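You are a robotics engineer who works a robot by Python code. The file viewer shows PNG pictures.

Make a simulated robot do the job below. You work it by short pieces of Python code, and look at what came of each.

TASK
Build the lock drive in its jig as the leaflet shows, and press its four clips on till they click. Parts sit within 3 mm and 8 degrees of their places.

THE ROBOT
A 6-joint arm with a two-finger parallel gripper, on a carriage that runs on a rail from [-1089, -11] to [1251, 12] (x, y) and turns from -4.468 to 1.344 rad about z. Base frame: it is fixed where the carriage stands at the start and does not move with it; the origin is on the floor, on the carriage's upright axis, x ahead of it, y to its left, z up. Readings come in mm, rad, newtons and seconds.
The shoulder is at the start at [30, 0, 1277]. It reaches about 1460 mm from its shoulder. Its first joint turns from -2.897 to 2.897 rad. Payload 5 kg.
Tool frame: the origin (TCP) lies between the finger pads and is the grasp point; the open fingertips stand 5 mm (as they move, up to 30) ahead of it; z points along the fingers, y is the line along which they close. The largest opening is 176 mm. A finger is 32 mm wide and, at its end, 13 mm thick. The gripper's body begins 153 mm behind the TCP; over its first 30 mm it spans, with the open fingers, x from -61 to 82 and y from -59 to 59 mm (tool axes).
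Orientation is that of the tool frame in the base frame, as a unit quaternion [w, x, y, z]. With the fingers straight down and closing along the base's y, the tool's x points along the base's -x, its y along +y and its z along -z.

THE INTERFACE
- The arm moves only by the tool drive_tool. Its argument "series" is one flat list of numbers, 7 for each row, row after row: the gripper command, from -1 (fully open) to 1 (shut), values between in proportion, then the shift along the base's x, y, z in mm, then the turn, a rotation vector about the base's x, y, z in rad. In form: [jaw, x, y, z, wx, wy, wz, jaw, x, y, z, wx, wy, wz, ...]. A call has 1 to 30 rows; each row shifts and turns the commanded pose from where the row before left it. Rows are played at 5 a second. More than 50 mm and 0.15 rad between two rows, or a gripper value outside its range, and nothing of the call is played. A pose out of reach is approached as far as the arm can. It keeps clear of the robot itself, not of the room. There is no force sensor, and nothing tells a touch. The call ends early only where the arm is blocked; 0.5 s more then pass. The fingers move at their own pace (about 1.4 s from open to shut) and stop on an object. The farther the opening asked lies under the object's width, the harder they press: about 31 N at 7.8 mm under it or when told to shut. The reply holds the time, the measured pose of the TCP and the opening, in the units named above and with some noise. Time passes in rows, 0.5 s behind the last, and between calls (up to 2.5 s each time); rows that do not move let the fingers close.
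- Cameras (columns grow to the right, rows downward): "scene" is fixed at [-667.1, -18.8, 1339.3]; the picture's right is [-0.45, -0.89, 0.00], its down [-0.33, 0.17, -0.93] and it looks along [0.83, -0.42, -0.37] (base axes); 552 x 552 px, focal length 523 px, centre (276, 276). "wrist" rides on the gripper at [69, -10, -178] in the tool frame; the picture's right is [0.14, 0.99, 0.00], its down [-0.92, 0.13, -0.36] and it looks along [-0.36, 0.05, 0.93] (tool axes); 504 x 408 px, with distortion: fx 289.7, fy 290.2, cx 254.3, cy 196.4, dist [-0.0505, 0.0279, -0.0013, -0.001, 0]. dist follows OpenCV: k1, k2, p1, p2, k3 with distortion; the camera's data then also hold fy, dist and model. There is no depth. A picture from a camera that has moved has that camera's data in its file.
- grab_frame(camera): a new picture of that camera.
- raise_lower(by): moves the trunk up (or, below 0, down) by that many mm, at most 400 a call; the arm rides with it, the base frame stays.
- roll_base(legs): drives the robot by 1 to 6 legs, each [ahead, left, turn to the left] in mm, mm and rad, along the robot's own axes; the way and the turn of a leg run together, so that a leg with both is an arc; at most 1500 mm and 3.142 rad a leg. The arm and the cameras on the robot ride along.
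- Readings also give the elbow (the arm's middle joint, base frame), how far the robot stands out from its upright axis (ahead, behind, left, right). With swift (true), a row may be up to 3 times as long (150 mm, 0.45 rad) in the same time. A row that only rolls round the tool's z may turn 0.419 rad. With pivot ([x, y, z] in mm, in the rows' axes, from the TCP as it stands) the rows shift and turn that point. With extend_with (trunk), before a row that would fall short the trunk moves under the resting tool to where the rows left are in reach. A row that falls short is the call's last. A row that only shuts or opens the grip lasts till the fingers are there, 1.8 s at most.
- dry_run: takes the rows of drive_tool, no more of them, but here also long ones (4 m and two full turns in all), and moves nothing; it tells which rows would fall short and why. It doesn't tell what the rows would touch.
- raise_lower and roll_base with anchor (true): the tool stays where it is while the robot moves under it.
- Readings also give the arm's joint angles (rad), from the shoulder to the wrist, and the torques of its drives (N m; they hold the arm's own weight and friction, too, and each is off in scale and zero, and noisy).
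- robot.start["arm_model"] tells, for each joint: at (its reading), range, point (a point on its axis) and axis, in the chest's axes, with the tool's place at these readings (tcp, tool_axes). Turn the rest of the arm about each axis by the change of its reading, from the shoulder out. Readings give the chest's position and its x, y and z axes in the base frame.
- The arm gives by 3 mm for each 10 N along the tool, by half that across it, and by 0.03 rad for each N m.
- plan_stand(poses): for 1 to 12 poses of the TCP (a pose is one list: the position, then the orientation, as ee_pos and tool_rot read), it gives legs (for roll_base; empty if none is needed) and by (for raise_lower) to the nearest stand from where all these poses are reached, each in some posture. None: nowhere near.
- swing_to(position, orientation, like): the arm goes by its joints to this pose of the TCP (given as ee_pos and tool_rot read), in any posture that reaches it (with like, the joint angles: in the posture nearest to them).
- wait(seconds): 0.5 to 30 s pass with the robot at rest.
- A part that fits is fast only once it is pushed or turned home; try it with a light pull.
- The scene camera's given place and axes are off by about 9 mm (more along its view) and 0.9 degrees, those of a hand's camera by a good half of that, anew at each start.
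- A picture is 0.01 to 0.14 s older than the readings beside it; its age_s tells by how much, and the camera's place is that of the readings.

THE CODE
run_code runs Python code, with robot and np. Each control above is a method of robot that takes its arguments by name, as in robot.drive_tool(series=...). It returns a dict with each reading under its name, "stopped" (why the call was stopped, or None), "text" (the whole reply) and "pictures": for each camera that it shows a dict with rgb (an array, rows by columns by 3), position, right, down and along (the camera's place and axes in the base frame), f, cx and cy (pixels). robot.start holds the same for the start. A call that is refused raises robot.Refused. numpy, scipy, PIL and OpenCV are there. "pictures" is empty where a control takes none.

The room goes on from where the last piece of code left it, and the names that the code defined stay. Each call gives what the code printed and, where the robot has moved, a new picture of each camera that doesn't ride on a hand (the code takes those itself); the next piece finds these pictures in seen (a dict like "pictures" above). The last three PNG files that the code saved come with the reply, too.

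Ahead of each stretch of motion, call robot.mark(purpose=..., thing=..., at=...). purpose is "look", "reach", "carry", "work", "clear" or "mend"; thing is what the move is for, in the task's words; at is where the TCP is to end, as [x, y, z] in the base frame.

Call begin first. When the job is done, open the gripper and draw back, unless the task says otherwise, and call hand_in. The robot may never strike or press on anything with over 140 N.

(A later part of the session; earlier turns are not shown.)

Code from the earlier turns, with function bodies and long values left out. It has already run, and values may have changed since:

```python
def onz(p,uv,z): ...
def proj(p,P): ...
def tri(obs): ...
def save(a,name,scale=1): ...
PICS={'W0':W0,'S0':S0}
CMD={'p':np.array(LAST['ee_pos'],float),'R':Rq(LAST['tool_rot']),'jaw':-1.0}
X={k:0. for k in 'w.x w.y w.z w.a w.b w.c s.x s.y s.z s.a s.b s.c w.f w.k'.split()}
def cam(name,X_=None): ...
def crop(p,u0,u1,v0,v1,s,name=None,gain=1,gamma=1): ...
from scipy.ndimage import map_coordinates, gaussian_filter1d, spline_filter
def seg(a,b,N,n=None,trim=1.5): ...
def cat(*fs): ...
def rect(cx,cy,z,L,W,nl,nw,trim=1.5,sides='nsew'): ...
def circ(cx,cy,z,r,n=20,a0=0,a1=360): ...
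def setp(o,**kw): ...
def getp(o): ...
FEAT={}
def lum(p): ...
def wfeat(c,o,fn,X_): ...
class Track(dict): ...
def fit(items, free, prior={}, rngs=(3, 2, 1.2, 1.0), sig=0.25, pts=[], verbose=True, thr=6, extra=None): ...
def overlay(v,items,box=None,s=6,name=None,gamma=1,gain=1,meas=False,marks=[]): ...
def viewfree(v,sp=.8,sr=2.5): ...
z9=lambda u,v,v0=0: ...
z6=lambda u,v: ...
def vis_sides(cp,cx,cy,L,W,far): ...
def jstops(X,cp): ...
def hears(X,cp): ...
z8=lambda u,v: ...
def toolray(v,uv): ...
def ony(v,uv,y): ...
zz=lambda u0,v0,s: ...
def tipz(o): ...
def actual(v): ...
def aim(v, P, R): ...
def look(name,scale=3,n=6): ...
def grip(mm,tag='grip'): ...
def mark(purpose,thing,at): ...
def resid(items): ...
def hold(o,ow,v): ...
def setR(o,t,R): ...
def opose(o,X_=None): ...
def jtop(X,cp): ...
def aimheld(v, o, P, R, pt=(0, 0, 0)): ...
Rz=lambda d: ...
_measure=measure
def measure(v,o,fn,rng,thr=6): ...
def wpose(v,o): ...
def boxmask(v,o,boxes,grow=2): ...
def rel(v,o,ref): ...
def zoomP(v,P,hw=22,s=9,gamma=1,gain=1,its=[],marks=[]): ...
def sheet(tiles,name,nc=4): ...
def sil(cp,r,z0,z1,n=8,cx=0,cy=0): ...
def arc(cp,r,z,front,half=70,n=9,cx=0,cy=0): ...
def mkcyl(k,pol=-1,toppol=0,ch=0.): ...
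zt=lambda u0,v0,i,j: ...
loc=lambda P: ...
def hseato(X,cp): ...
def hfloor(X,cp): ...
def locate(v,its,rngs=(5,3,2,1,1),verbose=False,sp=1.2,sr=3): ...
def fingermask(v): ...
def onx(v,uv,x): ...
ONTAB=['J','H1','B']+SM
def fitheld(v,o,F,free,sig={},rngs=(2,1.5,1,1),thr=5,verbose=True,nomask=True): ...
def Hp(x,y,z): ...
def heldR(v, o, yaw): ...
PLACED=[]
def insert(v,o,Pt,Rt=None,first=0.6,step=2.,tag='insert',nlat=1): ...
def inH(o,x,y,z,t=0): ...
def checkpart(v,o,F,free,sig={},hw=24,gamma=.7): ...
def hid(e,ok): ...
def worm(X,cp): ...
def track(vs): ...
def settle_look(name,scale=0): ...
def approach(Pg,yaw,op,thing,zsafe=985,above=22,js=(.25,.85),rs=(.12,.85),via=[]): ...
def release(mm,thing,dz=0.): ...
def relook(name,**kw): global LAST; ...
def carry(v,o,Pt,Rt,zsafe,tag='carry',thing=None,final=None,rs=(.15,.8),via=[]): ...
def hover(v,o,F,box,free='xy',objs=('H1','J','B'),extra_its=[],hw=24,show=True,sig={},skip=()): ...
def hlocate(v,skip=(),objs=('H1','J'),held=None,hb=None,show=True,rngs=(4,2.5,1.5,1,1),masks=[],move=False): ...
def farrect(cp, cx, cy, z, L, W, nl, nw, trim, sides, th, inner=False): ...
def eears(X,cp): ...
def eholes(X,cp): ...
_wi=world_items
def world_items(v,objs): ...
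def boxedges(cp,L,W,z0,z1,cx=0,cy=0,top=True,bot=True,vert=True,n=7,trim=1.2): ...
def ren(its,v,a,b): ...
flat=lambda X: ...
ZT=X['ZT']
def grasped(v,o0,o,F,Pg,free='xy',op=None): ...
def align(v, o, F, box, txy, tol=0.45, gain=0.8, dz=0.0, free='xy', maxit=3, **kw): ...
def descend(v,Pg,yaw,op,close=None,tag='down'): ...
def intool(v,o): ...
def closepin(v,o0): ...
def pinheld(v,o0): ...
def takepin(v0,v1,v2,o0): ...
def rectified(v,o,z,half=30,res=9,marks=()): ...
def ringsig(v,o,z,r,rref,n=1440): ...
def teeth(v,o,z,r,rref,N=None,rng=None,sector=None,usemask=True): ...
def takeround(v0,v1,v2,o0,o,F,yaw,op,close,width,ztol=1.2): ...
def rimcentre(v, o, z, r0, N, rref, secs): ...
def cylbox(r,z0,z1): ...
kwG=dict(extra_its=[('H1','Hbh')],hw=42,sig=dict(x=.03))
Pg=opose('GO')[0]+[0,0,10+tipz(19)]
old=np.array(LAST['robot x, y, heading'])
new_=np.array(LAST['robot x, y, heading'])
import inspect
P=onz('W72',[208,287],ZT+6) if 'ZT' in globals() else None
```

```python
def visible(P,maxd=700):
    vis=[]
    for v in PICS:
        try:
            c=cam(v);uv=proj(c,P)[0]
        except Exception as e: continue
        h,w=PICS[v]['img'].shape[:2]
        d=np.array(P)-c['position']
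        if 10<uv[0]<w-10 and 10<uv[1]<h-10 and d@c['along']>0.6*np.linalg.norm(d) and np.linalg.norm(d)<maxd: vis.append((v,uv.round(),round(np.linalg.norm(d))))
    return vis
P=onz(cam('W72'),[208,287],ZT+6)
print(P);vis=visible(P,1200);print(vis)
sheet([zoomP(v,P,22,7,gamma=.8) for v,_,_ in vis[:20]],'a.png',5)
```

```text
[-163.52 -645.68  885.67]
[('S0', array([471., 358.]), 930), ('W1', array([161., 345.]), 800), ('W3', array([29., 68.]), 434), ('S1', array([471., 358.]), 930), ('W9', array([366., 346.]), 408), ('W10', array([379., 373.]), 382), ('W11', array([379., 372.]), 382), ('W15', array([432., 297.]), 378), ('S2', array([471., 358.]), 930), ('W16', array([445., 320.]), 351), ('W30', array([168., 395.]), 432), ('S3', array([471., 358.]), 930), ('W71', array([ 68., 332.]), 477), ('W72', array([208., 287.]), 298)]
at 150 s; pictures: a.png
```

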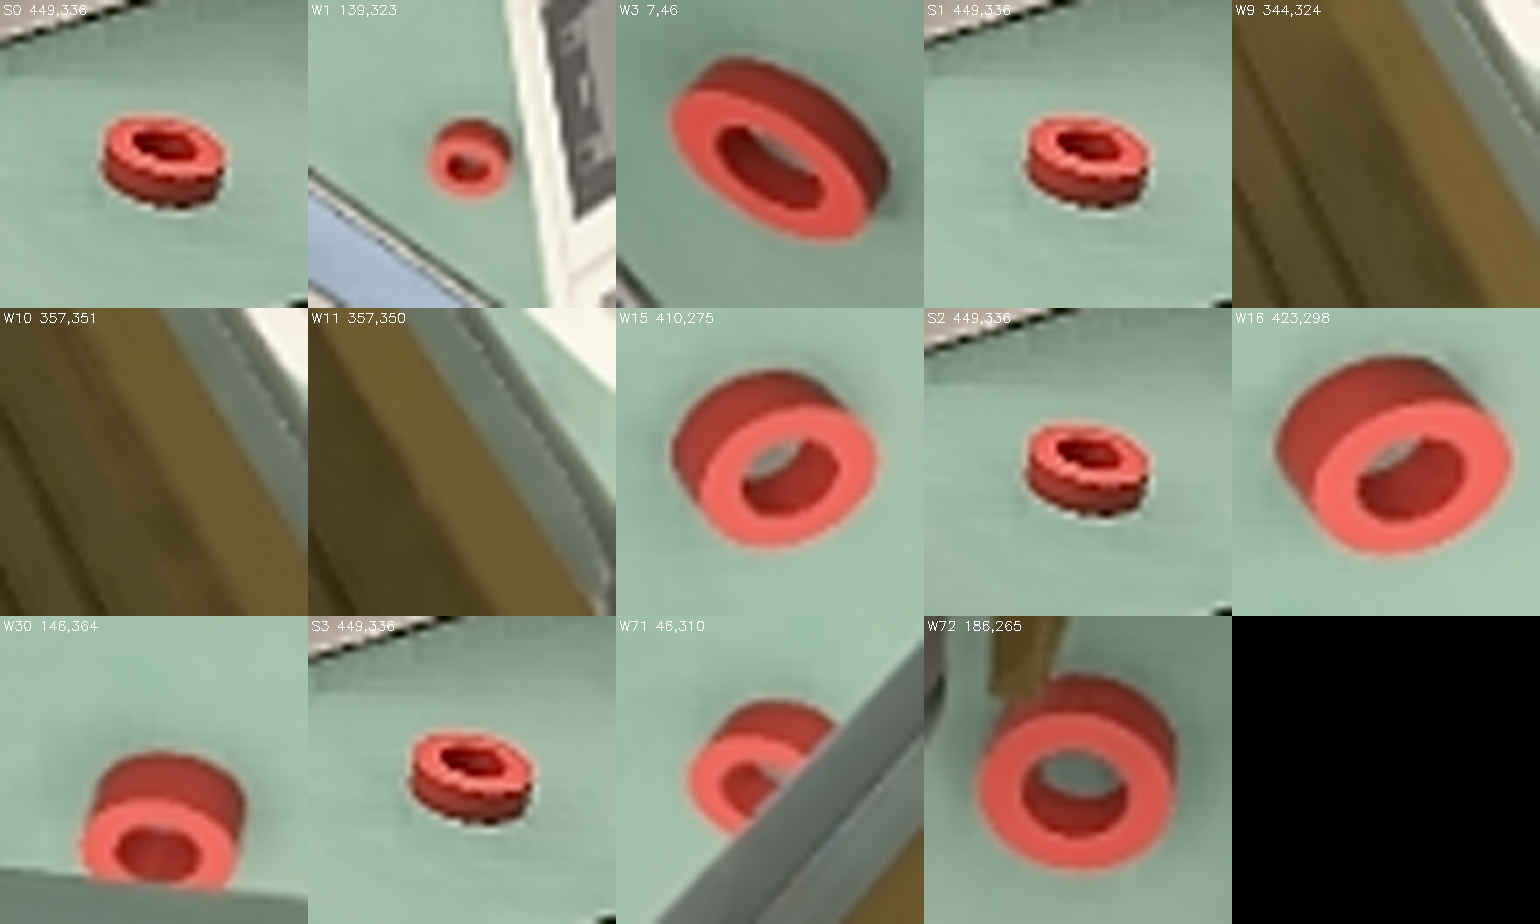

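```python
mkcyl('R');setp('R',r=13,rt=13,ri=7.2,h=10);P,_=tri([(cam('W15'),[410+(790-616)/7-.5,275+(477-308)/7-.5]),(cam('W72'),[186+(1075-924)/7-.5,265+(790-616)/7-.5]),(cam('W3'),[7+(768-616)/7-.5,46+167/7-.5])]);print(P,_)
setp('RR',x=P[0],y=P[1],z=ZT);X['R.h']=P[2]-ZT
```

```text
[-163.91 -646.83  887.66] [array([-0.2,  0.3]), array([ 0.2, -0.1]), array([0.3, 0.2])]
at 150 s; pictures: none, as the robot has not moved
```

```python
CHAN={}
_measure0=_measure
def _measure(v,o,fn,rng,thr=6):
    if fn not in CHAN: return _measure0(v,o,fn,rng,thr)
    p=PICS[v];L0=lum(p);k='L'+str(CHAN[fn])
    if k not in p: p[k]=spline_filter(p['img']@np.array(CHAN[fn],float),3)
    p['L']=p[k]
    try: return _measure0(v,o,fn,rng,thr)
    finally: p['L']=L0
FEAT['Rback']=(lambda X,cp:arc(cp,X['R.r'],X['R.h'],False,85,11),-1)
FEAT['Rfront']=(lambda X,cp:arc(cp,X['R.r'],X['R.h'],True,60,9),1)
FEAT['Rbot']=(lambda X,cp:arc(cp,X['R.r'],0,True,75,9),-1)
FEAT['Rhole']=(lambda X,cp:arc(cp,X['R.ri'],X['R.h'],False,100,11),-1)
CHAN.update(Rback=(0,.7,.3),Rbot=(.3,.5,.2),Rfront=(1,0,0),Rhole=(1,0,0))
RF=('Rback','Rfront','Rbot','Rhole')
vs=['W3','W15','W16','W30','W72']
it=[(v,'RR',f) for v in vs for f in RF]
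sd=fit(it,['RR.x','RR.y','R.r','R.ri','R.h'],{},rngs=(2,1.5,1,1))
sheet([zoomP(v,opose('RR')[0]+[0,0,5],22,9,gamma=.8,its=it) for v in vs],'a.png',3)
```

```text
n 153 mad px 0.291 RR.x=-163.50(0.07) RR.y=-646.63(0.07) R.r=13.38(0.04) R.ri=7.40(0.05) R.h=8.54(0.08)
at 150 s; pictures: a.png
```

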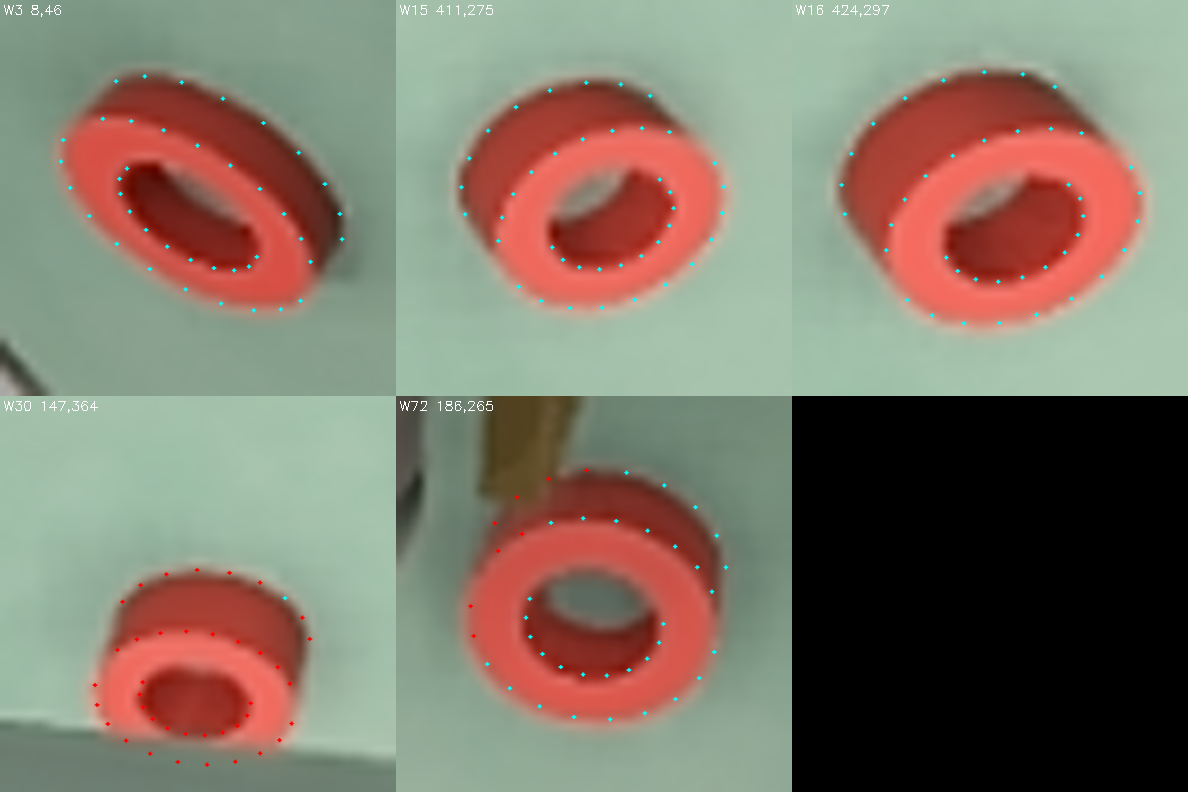

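```python
it=[(v,'RR',f) for v in ['W3','W15','W16'] for f in RF]
sd=fit(it,['RR.x','RR.y','R.h'],{},rngs=(1.5,1,1))
_wi2=world_items
def world_items(v,objs):
    return _wi2(v,[o for o in objs if o!='RR'])+([(v,'RR',f) for f in RF] if 'RR' in objs else [])
ONTAB.append('RR')
hlocate('W72',objs=ONTAB,show=False);track(['W72']);print(actual('W72')[0]-Pg)
```

```text
n 120 mad px 0.185 RR.x=-163.25(0.07) RR.y=-646.36(0.07) R.h=8.73(0.08)
n 76 mad px 0.209 W72.x=0.05(0.11) W72.y=-0.79(0.10) W72.z=-0.93(0.17) W72.a=3.46(1.65) W72.b=-2.77(1.73) W72.c=1.38(0.48)
W72 [-145. -531.  938.] vision [ 5.19 -0.9  -0.77] [  2.08 -11.61  -0.05] | ee [ 5.25 -1.04 -1.13] cam [ 5.14 -0.1   0.17] tq [-0.77, -70.75, 1.9, -21.48]
[ 3.19 -2.9  18.73]
at 150 s; pictures: none, as the robot has not moved
```

```python
BIAS=np.array([4.8,-0.8,0.3]);RBIAS=np.array([0.,-10,-2])
mark('reach','orange gear',Pg)
takeround('W72','W73','W74','GO','TO',('Ohole',),270,29,9,18.4)
save(PICS['W74']['img'],'a.png',2)
```

```text
down t 151.3 pos [-144.2, -530.0, 918.8] err [ 3.45 -1.39 -0.43] rerr(mrad) [  2.45 -10.05  -0.03] open 29.0 tq [-1.51, -71.32, 1.66, -21.39, 0.31, -0.08, 0.29] 
n 80 mad px 0.222 W73.x=1.20(0.07) W73.y=-2.25(0.07) W73.z=-0.15(0.17) W73.a=2.12(1.59) W73.b=-1.36(1.57) W73.c=0.23(0.46)
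in tool [-0.05 -0.11 39.71] err [-0.1  -0.15  0.45]
grip t 152.7 pos [-144.2, -530.0, 918.7] err [ 3.44 -1.39 -0.53] rerr(mrad) [  2.45 -10.05  -0.03] open 18.8 tq [-0.85, -71.09, 1.89, -21.27, 0.32, 0.11, 0.28] 
n 54 mad px 0.231 W74.x=1.26(0.08) W74.y=-2.27(0.08) W74.z=0.03(0.22) W74.a=3.70(2.06) W74.b=0.64(1.88) W74.c=-0.09(0.53)
grasp err [-0.05 -0.17  0.53]
{'x': np.float64(-0.1), 'y': np.float64(-0.07), 'z': np.float64(39.79), 'a': np.float64(0.18), 'b': np.float64(0.39), 't': np.float64(-89.96)}
n 14 mad px 0.672 TO.x=-0.28(0.11) TO.y=-0.02(0.12)
at 153 s; pictures: scene, c2.png, a.png
```

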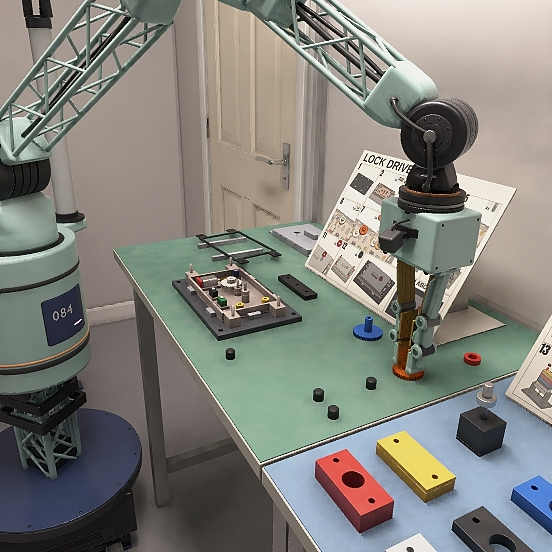

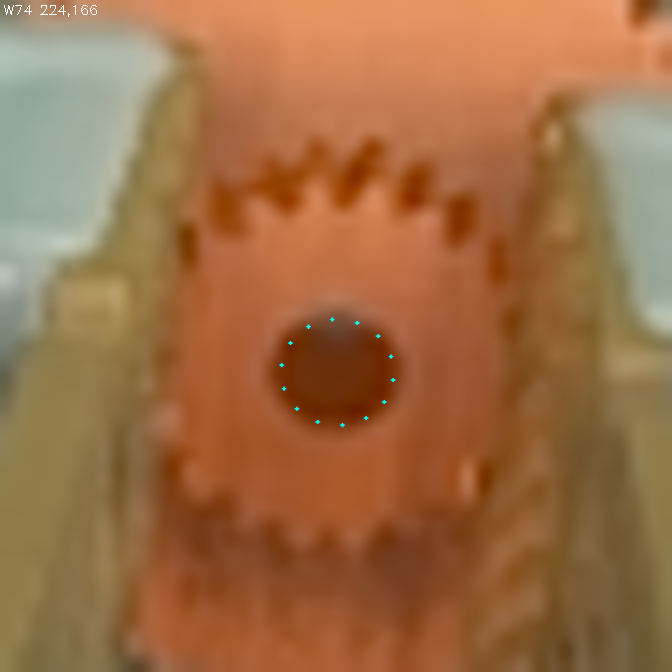

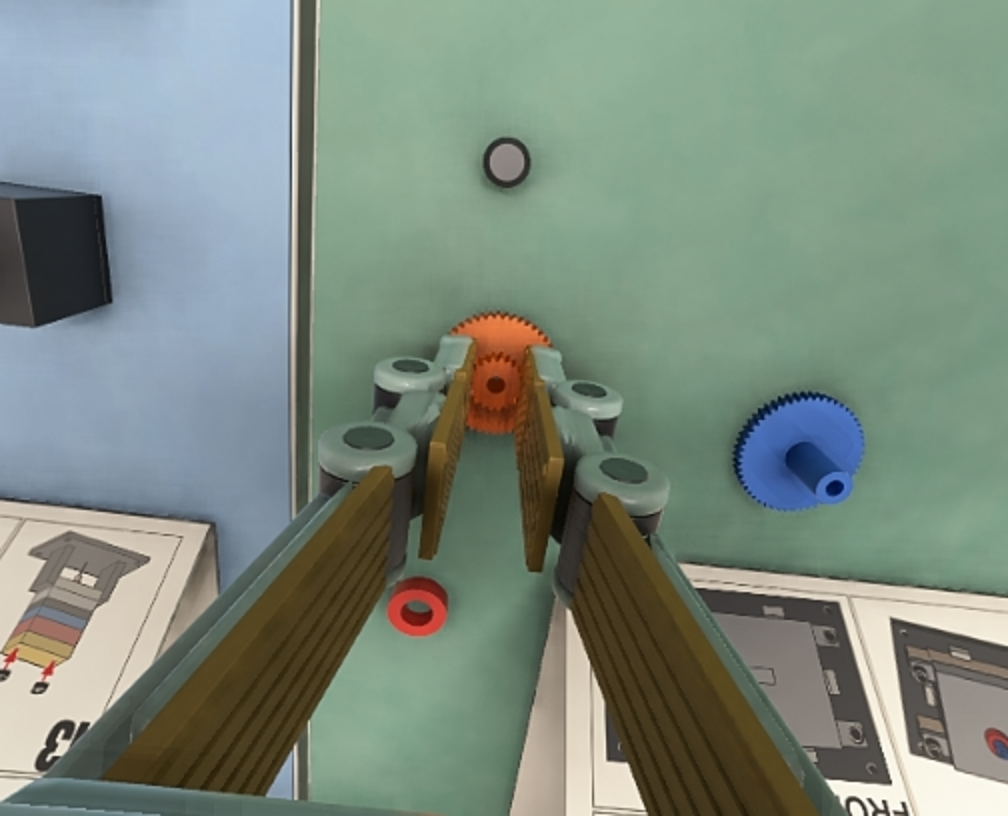

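```python
print(getp('GW1'))
X['O.ri']=3.35
a=fitheld('W74','TO',('Ohole',),'xy')
print([v for v in PICS][-12:])
```

```text
{'x': 245.32, 'y': -388.25, 'z': 903.37, 'a': 0, 'b': 0, 't': np.float64(-0.02)}
n 14 mad px 0.101 TO.x=-0.25(0.08) TO.y=-0.12(0.07)
['W64', 'S3', 'W65', 'W66', 'W67', 'W68', 'W69', 'W70', 'W71', 'W72', 'W73', 'W74']
at 153 s; pictures: none, as the robot has not moved
```

```python
for v in ['W72','W73']:
    print(v,'disc',teeth(v,'GO',7.6,23.8,21.,48,sector=(90,45)),'pin',teeth(v,'GO',15.6,9.8,6.5,20,sector=(90,60)))
for v in ['W69','W70','W71']:
    print(v,teeth(v,'GW1',15.6,8.8,6.,18,usemask=False),teeth(v,'GW1',15.6,8.8,6.,18))
sheet([rectified('W72','GO',7.6),rectified('W71','GW1',15.6),rectified('W70','GW1',15.6)],'a.png',3)
```

```text
W72 disc (np.float64(5.456518249121514), np.float64(61.34829062674444)) pin (np.float64(12.678601151345894), np.float64(47.76673152460647))
W73 disc (np.float64(5.271585706330516), np.float64(40.722123325647104)) pin (np.float64(12.568969456957838), np.float64(38.449862919231926))
W69 (np.float64(15.697156263664668), np.float64(3.3578869066694015)) (np.float64(16.17108875443631), np.float64(8.76922840165411))
W70 (np.float64(19.43623902365561), np.float64(3.9438680595279)) (np.float64(19.145129241498143), np.float64(4.973635715103723))
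W71 (np.float64(18.659628009106584), np.float64(30.601757258173595)) (np.float64(18.659628009106584), np.float64(30.601757258173595))
at 153 s; pictures: a.png
```

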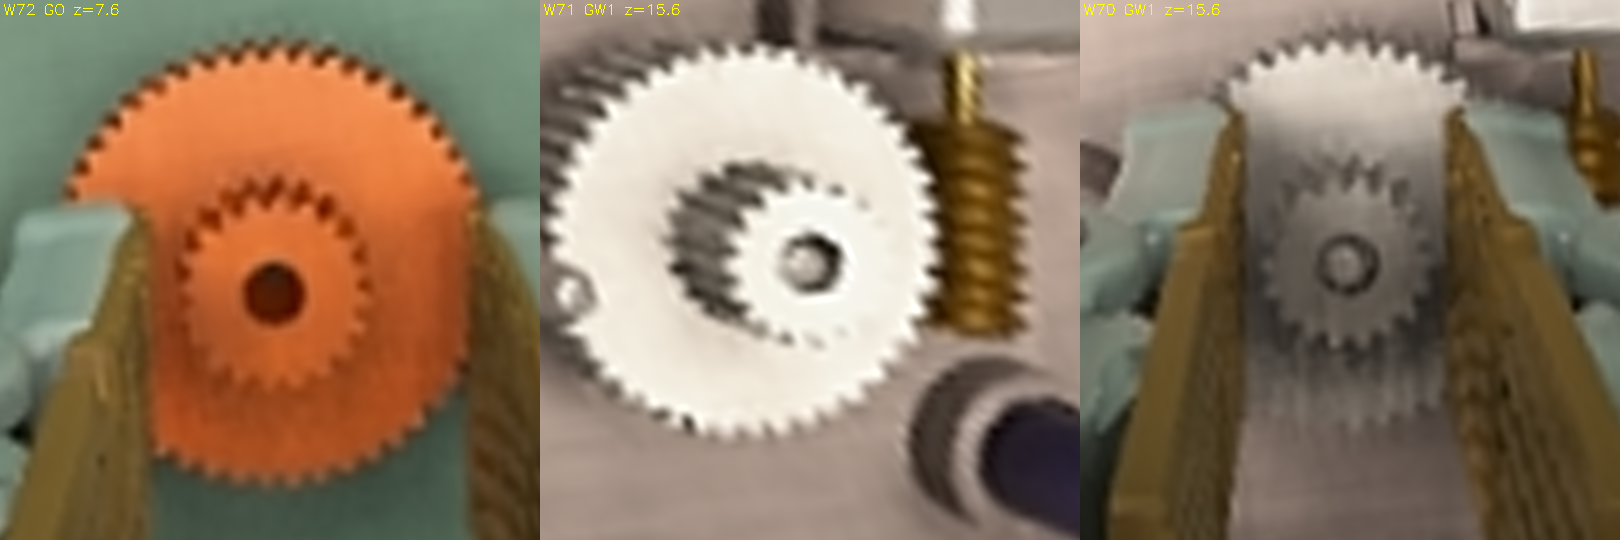

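```python
OBOX=cylbox(25,0,8)+[(-11,11,-11,11,0,16)]
BIAS=np.array([4.,-0.7,0.3]);RBIAS=np.array([0.,-9,-2])
carry('W74','TO',Hp(-3.1,-11.7,19),Rz(-.15),952,thing='orange gear',final=-18)
robot.wait(seconds=.5)
it=hover('W75','TO',('Ohole',),OBOX,**kwG)
```

```text
carry t 156.0 pos [210.9, -386.9, 968.9] err [ 2.68  0.75 -0.71] rerr(mrad) [  5.98 -15.82   4.17] open 18.8 tq [-0.68, -39.84, 2.02, -14.92, 0.4, 0.25, 0.27] 
n 14 mad px 0.044 TO.x=-0.25(0.03) TO.y=-0.13(0.10)
n 625 mad px 0.166 W75.x=0.96(0.06) W75.y=-1.75(0.03) W75.z=0.24(0.03) W75.a=-0.90(0.43) W75.b=1.24(0.56) W75.c=-0.92(0.15)
in housing [-2.04 -9.88 18.12] [ 0.15 -0.19 -0.68]
W75 [ 208. -388.  970.] vision [ 4.92  1.03 -0.58] [  2.61 -12.29   0.47] | ee [ 2.68  0.75 -0.71] cam [ 3.96  2.78 -0.83] tq [-0.68, -39.84, 2.02, -14.92]
at 156 s; pictures: scene, o1.png, c1.png
```

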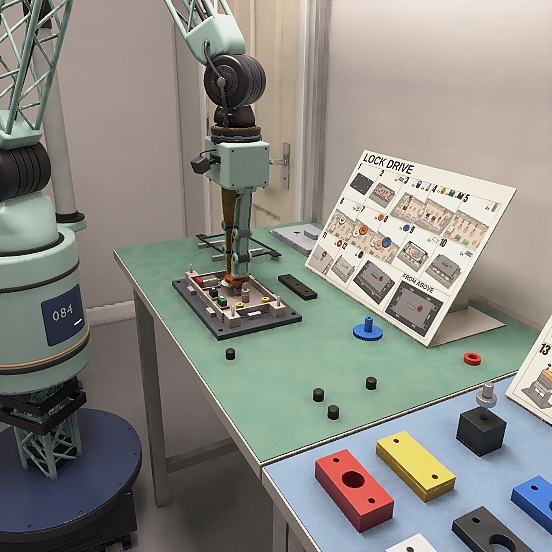

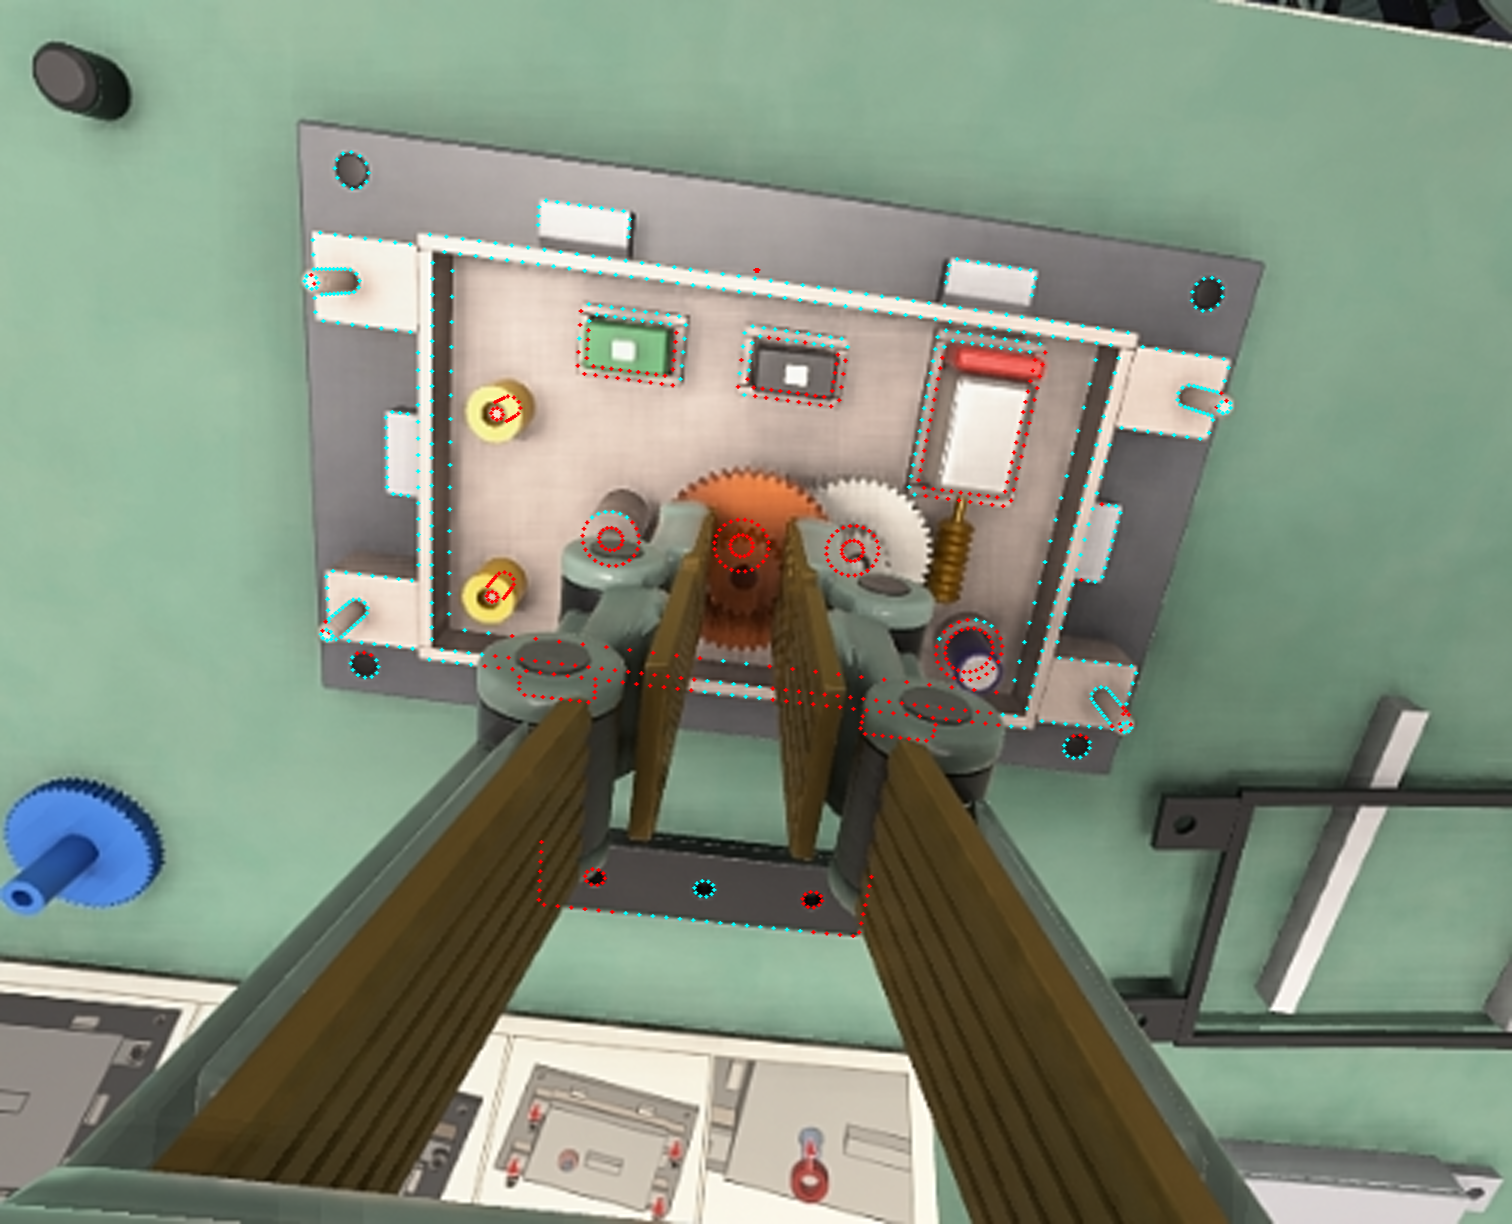

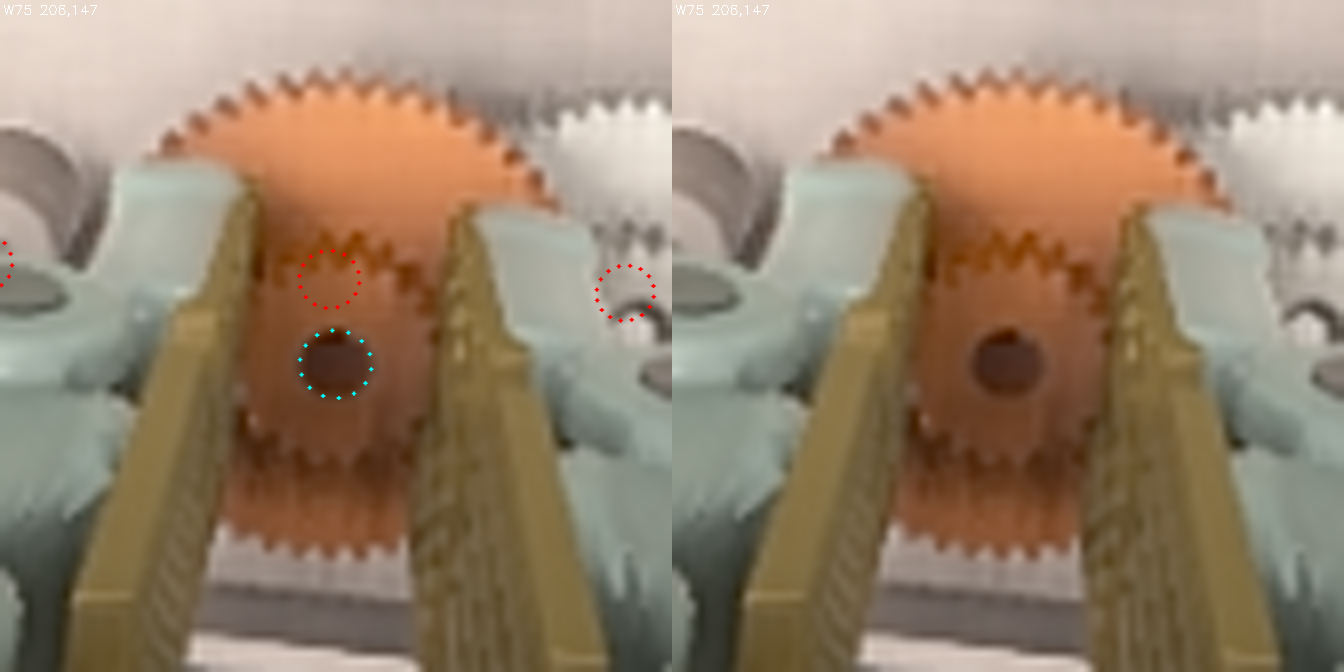

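```python
v=align('W75','TO',('Ohole',),OBOX,(-3.1,-11.7),tol=.5,**kwG);print(v)
```

```text
align t 157.2 pos [210.8, -390.1, 969.5] err [ 3.41 -0.98 -0.11] rerr(mrad) [  5.98 -12.99   1.35] open 18.8 tq [-0.87, -41.2, 1.92, -15.24, 0.5, 0.04, 0.21] 
n 14 mad px 0.070 TO.x=-0.25(0.03) TO.y=-0.11(0.09)
n 614 mad px 0.167 W76.x=-0.74(0.06) W76.y=0.05(0.03) W76.z=0.02(0.03) W76.a=-0.29(0.44) W76.b=1.58(0.55) W76.c=0.11(0.15)
in housing [ -3.   -11.75  18.95] [ 0.24 -0.25 -0.68]
W76 [ 207. -389.  970.] vision [4.74 0.55 0.25] [  4.17 -13.42   0.46] | ee [ 3.41 -0.98 -0.11] cam [5.48 0.5  0.23] tq [-0.87, -41.2, 1.92, -15.24]
W76
at 157 s; pictures: scene, c1.png
```

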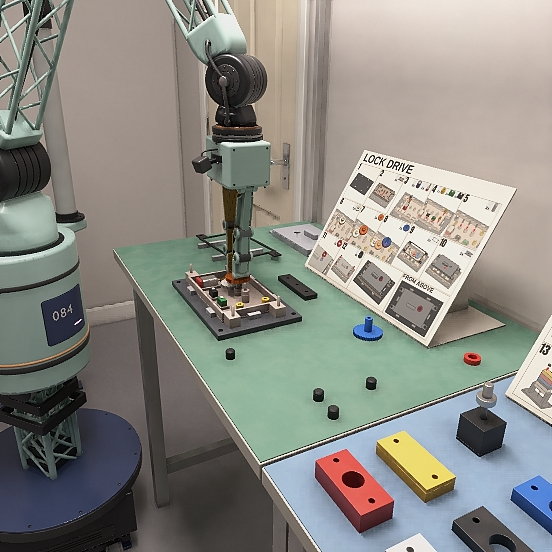

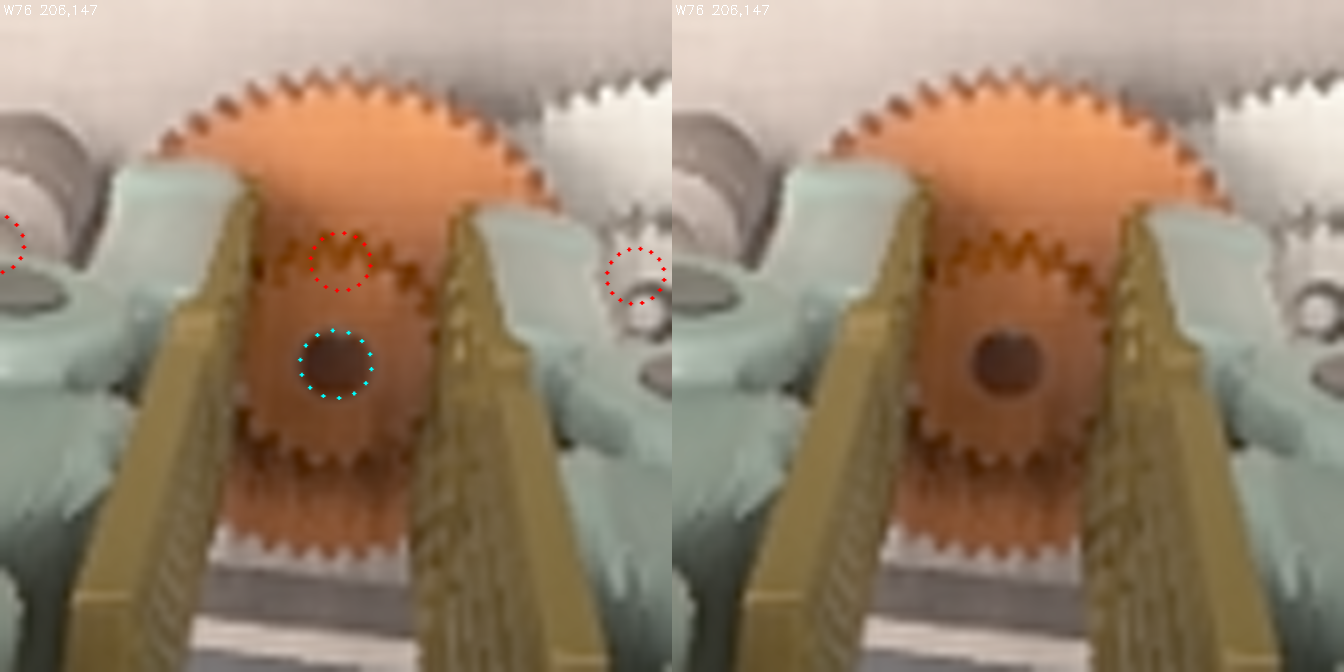

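```python
r=insert('W76','TO',Hp(-3.1,-11.8,10.),step=2.2)
it=hover('W77','TO',('Ohole',),OBOX,show=False,**kwG)
p=rel('W77','TO','H1')[0]
if p[2]<11 and np.hypot(p[0]+3,p[1]+11.9)<1.:
    r=insert('W77','TO',Hp(-3.,-11.9,1.1),step=2.2)
    it=hover('W78','TO',('Ohole',),OBOX,show=False,**kwG)
```

```text
shift [-0.1  -0.05 -8.95] turn [ 0. -0. -0.]
insert t 158.5 pos [210.5, -392.1, 961.2] err [ 3.21 -2.93  0.54] rerr(mrad) [  4.57 -14.41   4.18] open 18.8 tq [-0.84, -40.31, 1.76, -14.73, 0.35, 0.05, 0.29] 
n 14 mad px 0.067 TO.x=-0.24(0.03) TO.y=-0.09(0.09)
n 632 mad px 0.179 W77.x=1.77(0.05) W77.y=1.26(0.03) W77.z=0.46(0.03) W77.a=-0.31(0.42) W77.b=0.27(0.51) W77.c=-0.09(0.14)
in housing [ -3.09 -12.93  10.91] [ 0.11 -0.18 -0.67]
W77 [ 207. -389.  961.] vision [ 4.8  -0.49  1.17] [  1.87 -12.08   0.57] | ee [ 3.21 -2.93  0.54] cam [ 3.03 -1.75  0.7 ] tq [-0.84, -40.31, 1.76, -14.73]
at 159 s; pictures: scene, c1.png
```

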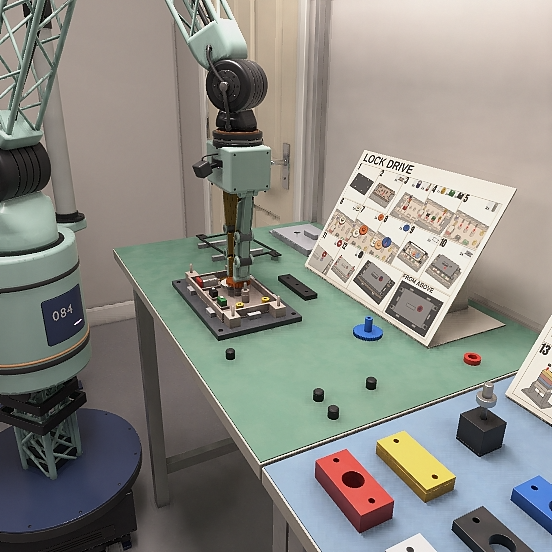

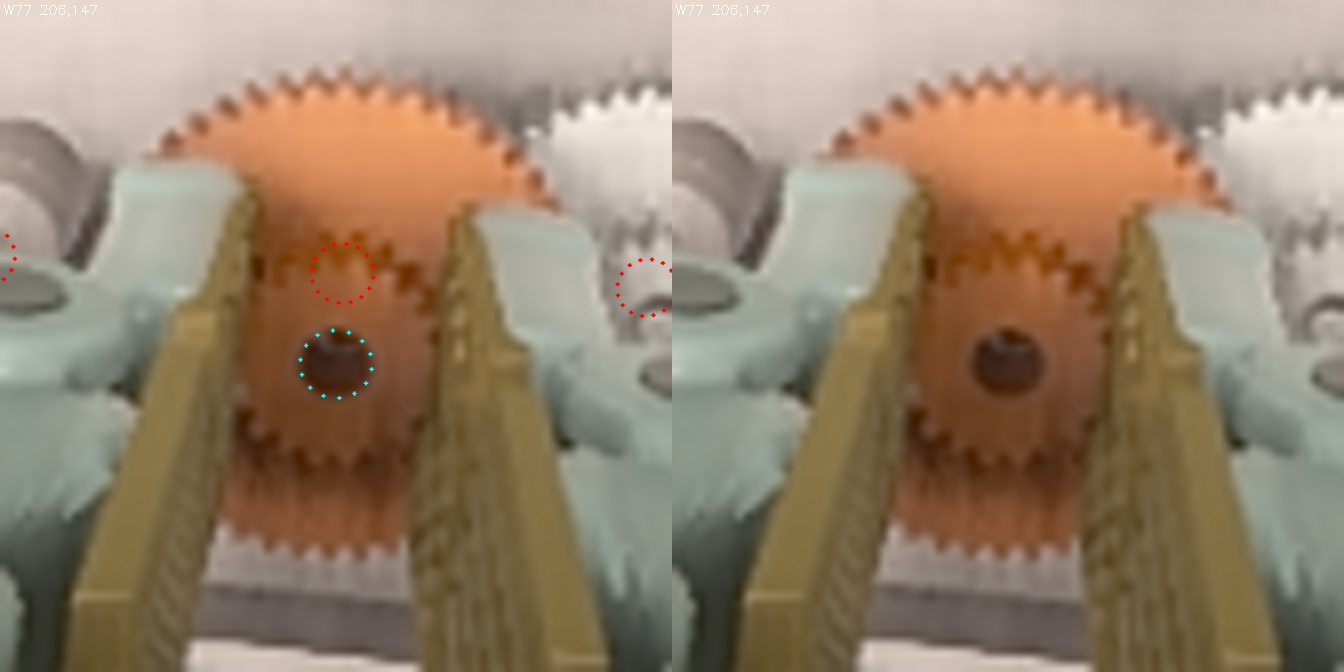

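```python
r=insert('W77','TO',Hp(-3.,-11.8,1.1),step=2.2)
it=hover('W78','TO',('Ohole',),OBOX,show=False,**kwG)
```

```text
shift [ 0.08  1.13 -9.81] turn [-0.  0.  0.]
insert t 159.9 pos [209.3, -388.2, 952.3] err [ 1.93 -0.16  1.45] rerr(mrad) [  3.15 -15.82   4.18] open 18.8 tq [0.59, -41.47, 1.78, -13.69, -0.03, 0.12, 0.37] 
n 14 mad px 0.154 TO.x=-0.23(0.03) TO.y=-0.10(0.10)
n 629 mad px 0.162 W78.x=1.29(0.04) W78.y=-0.99(0.02) W78.z=-0.67(0.03) W78.a=-0.04(0.40) W78.b=0.82(0.49) W78.c=0.29(0.14)
in housing [ -3.64 -11.16   1.08] [ 0.14 -0.28 -0.64]
W78 [ 207. -388.  951.] vision [4.08 0.11 1.15] [  2.54 -13.91   1.14] | ee [ 1.93 -0.16  1.45] cam [2.78 1.09 1.82] tq [0.59, -41.47, 1.78, -13.69]
at 160 s; pictures: scene, c1.png
```

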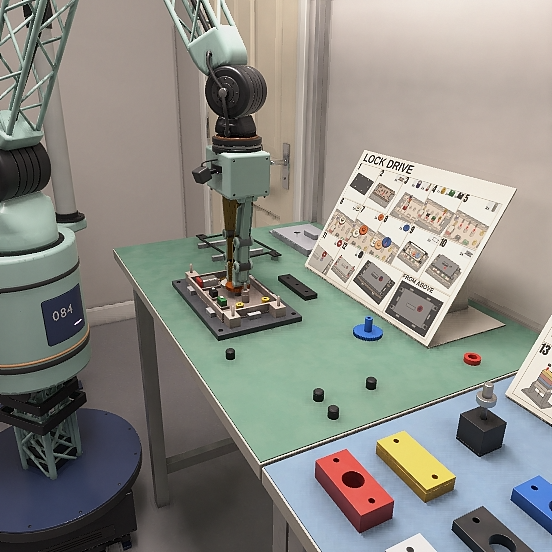

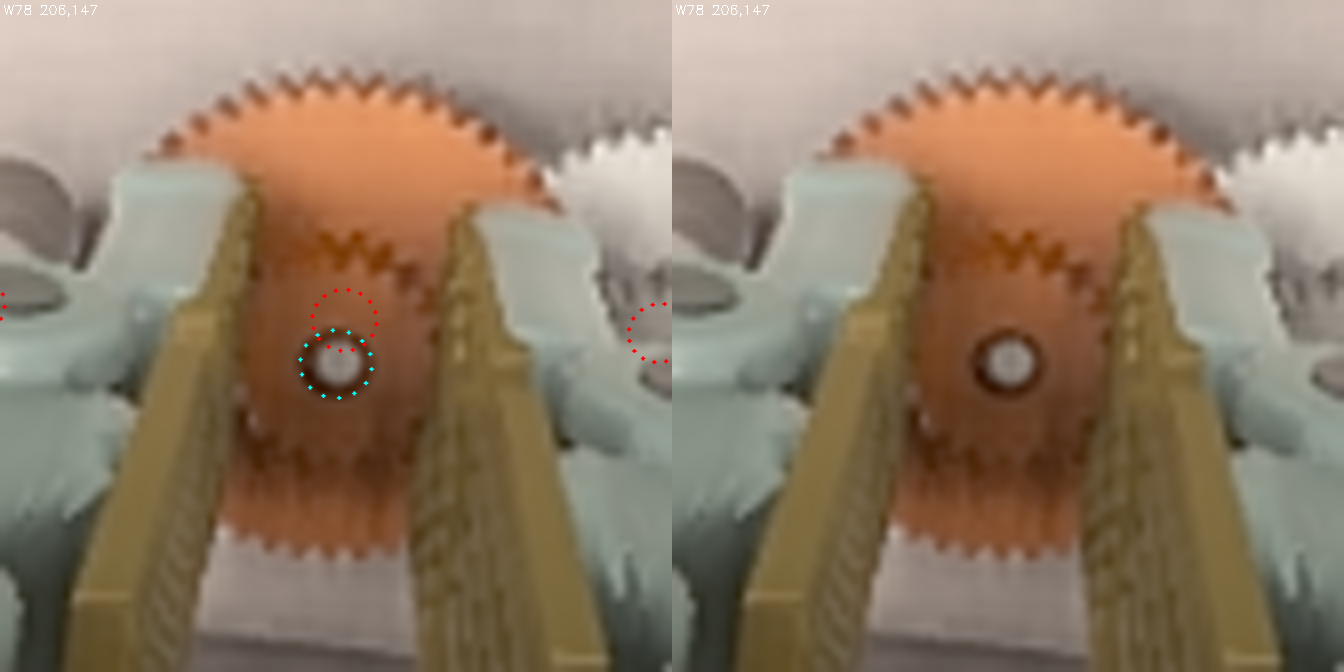

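```python
release(27,'orange gear')
look('W79',0);hlocate('W79',objs=('H1','J','B'),held='TO',hb=OBOX,show=False)
t_,R_=wpose('W78','TO');inH('GO1',-3.2,-11.7,0.8,-0.64)
a=checkpart('W79','GO1',('Ohole',),'xy');PLACED.append(('GO1',OBOX))
print('pinion phase',teeth('W79','GO1',15.6,9.8,6.5,20,sector=(90,60)),'disc',teeth('W79','GO1',7.6,23.8,21.,48,sector=(90,45)))
Pg=opose('GB')[0]+[0,0,19+tipz(14)]
BIAS=np.array([4.6,-0.5,0.3]);RBIAS=np.array([2.,-11,0])
approach(Pg,270,28,'blue gear',zsafe=995,above=20)
robot.wait(seconds=.5)
look('W80',2);it=hlocate('W80',objs=ONTAB,show=False);print(actual('W80')[0]-Pg);track(['W80'])
```

```text
release t 160.7 pos [210.2, -388.8, 950.3] err [ 2.83 -0.76 -0.55] rerr(mrad) [ -1.09 -11.58   4.21] open 26.3 tq [-0.94, -41.33, 1.86, -14.57, 0.32, 0.12, 0.34] 
n 626 mad px 0.162 W79.x=-0.51(0.04) W79.y=-0.88(0.02) W79.z=0.62(0.03) W79.a=-0.41(0.36) W79.b=0.64(0.51) W79.c=0.84(0.14)
n 14 mad px 0.240 GO1.x=211.73(0.08) GO1.y=-388.12(0.09)
in housing [ -3.59 -11.49   0.8 ] [ 0.    0.   -0.64]
pinion phase (np.float64(14.06339017397604), np.float64(19.23999683023452)) disc (np.float64(5.763883467991394), np.float64(27.246352508667325))
above blue gear t 163.6 pos [-13.5, -547.8, 947.5] err [ 3.73 -1.97  0.21] rerr(mrad) [  2.83 -11.31   1.41] open 27.3 tq [-0.13, -62.38, 1.77, -19.91, 0.33, 0.11, 0.31] 
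n 208 mad px 0.154 W80.x=-0.52(0.05) W80.y=-1.00(0.04) W80.z=-0.36(0.04) W80.a=1.64(0.47) W80.b=-1.50(0.37) W80.c=-0.56(0.13)
[ 0.34  0.52 20.58]
W80 [ -17. -546.  947.] vision [4.94 0.02 0.88] [ 5.48 -9.85 -0.23] | ee [ 3.73 -1.97  0.21] cam [5.46 1.02 1.24] tq [-0.13, -62.38, 1.77, -19.91]
at 164 s; pictures: scene, W80.png
```

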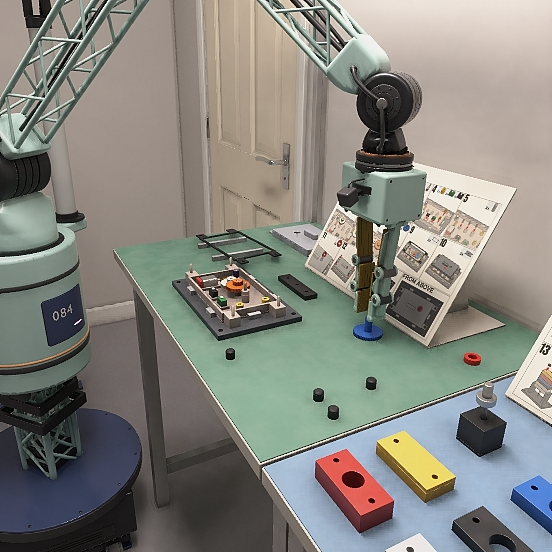

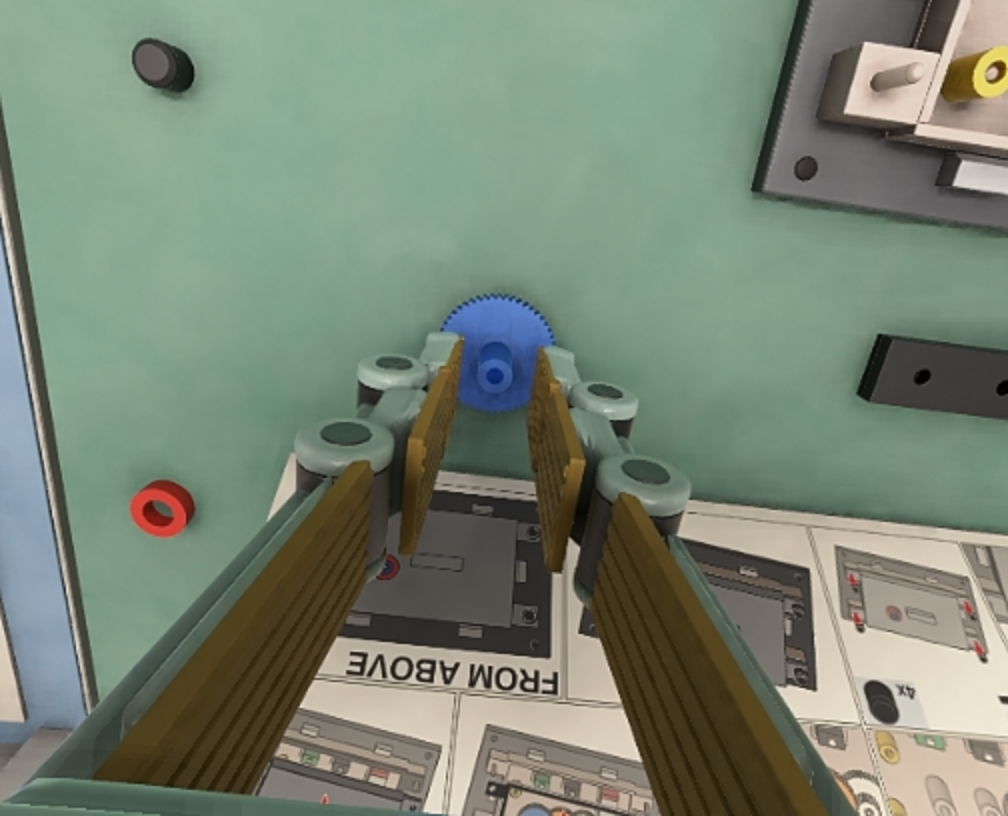

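```python
CHAN['Uhole']=(0.15,.45,.4)
it=hlocate('W80',objs=ONTAB,show=False)
fit([(v,'GB','Uhole') for v in ['W72','W73','W74','W75','W76','W80']],['GB.x','GB.y','U.h','U.ri'],{},rngs=(1.5,1,1))
print('phase',teeth('W80','GB',7.6,25.8,22.,52,sector=(90,45)))
Pg=opose('GB')[0]+[0,0,19+tipz(14)]
takeround('W80','W81','W82','GB','TU',('Uhole',),270,25,5,13.6)
```

```text
n 207 mad px 0.152 W80.x=-0.51(0.05) W80.y=-1.00(0.04) W80.z=-0.35(0.04) W80.a=1.68(0.47) W80.b=-1.51(0.37) W80.c=-0.56(0.13)
n 84 mad px 0.142 GB.x=-12.56(0.04) GB.y=-546.19(0.04) U.h=32.90(0.05) U.ri=3.31(0.03)
phase (np.float64(4.318318257900719), np.float64(52.77939376765562))
down t 165.3 pos [-12.3, -546.9, 927.9] err [ 5.03 -0.96  0.01] rerr(mrad) [ 1.35 -9.17  2.72] open 25.4 tq [-0.22, -63.41, 1.79, -19.25, 0.48, -0.04, 0.25] 
n 175 mad px 0.135 W81.x=-0.34(0.04) W81.y=-0.39(0.03) W81.z=0.44(0.04) W81.a=2.68(0.42) W81.b=-0.14(0.37) W81.c=0.64(0.12)
in tool [ 0.21 -1.08 48.58] err [ 0.76 -0.16  0.68]
grip t 166.4 pos [-14.1, -546.8, 926.4] err [ 4.1  -0.86 -1.49] rerr(mrad) [ -2.89 -10.58   1.32] open 13.2 tq [-0.74, -63.62, 1.95, -19.39, 0.39, -0.01, 0.27] 
n 159 mad px 0.140 W82.x=1.26(0.05) W82.y=-0.24(0.03) W82.z=-0.77(0.04) W82.a=2.95(0.43) W82.b=-1.17(0.40) W82.c=-0.15(0.12)
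grasp err [-0.8  -0.64  0.58]
{'x': np.float64(0.69), 'y': np.float64(0.43), 'z': np.float64(48.5), 'a': np.float64(0.43), 'b': np.float64(-0.05), 't': np.float64(-89.93)}
n 14 mad px 0.082 TU.x=0.66(0.11) TU.y=-0.26(0.16)
at 166 s; pictures: scene, c2.png
```

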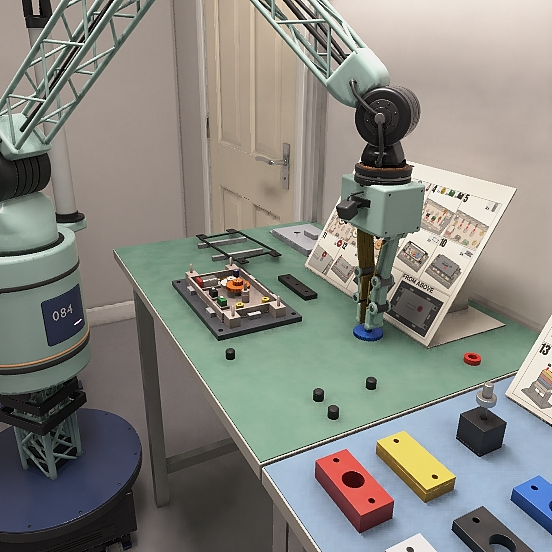

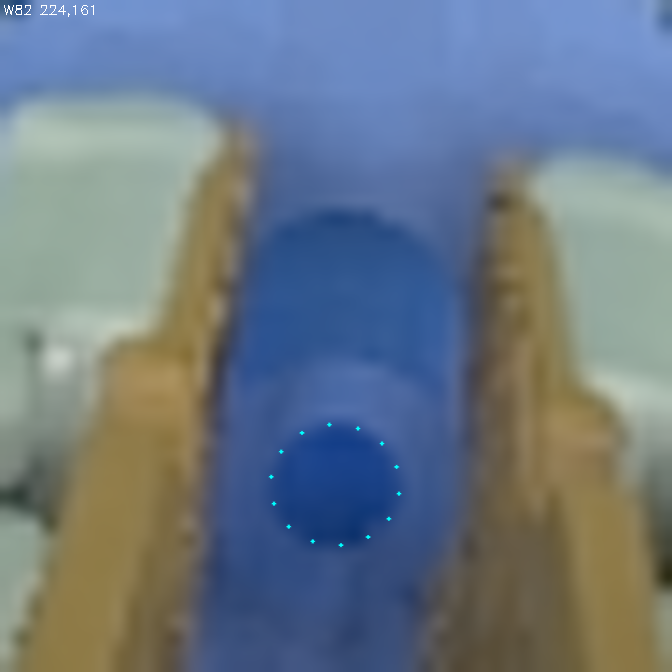

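```python
UBOX=cylbox(27,0,8)+[(-7.5,7.5,-7.5,7.5,0,33)]
X['TU.a']=0.;X['TU.y']=-.15
BIAS=np.array([4.7,0.3,0.]);RBIAS=np.array([3.,-12,0.5])
carry('W82','TU',Hp(-38.8,-11.7,28),Rz(2.),955,thing='blue gear',final=-18.5)
robot.wait(seconds=.5)
it=hover('W83','TU',('Uhole',),UBOX,**kwG)
```

```text
carry t 169.1 pos [177.8, -390.3, 987.6] err [ 5.8  -0.64 -0.02] rerr(mrad) [  2.51 -16.25  -4.86] open 12.8 tq [-1.28, -41.28, 2.04, -16.31, 0.32, 0.15, 0.31] 
n 14 mad px 0.129 TU.x=0.66(0.03) TU.y=0.05(0.11)
n 615 mad px 0.172 W83.x=0.59(0.07) W83.y=-0.04(0.04) W83.z=-0.15(0.06) W83.a=-1.46(0.52) W83.b=-0.71(0.61) W83.c=-0.78(0.16)
in housing [-36.31 -11.33  29.03] [-0.09 -0.24  1.05]
W83 [ 172. -390.  988.] vision [6.78 0.77 1.03] [  1.44 -16.27  -4.38] | ee [ 5.8  -0.64 -0.02] cam [6.19 0.81 1.19] tq [-1.28, -41.28, 2.04, -16.31]
at 170 s; pictures: scene, o1.png, c1.png
```

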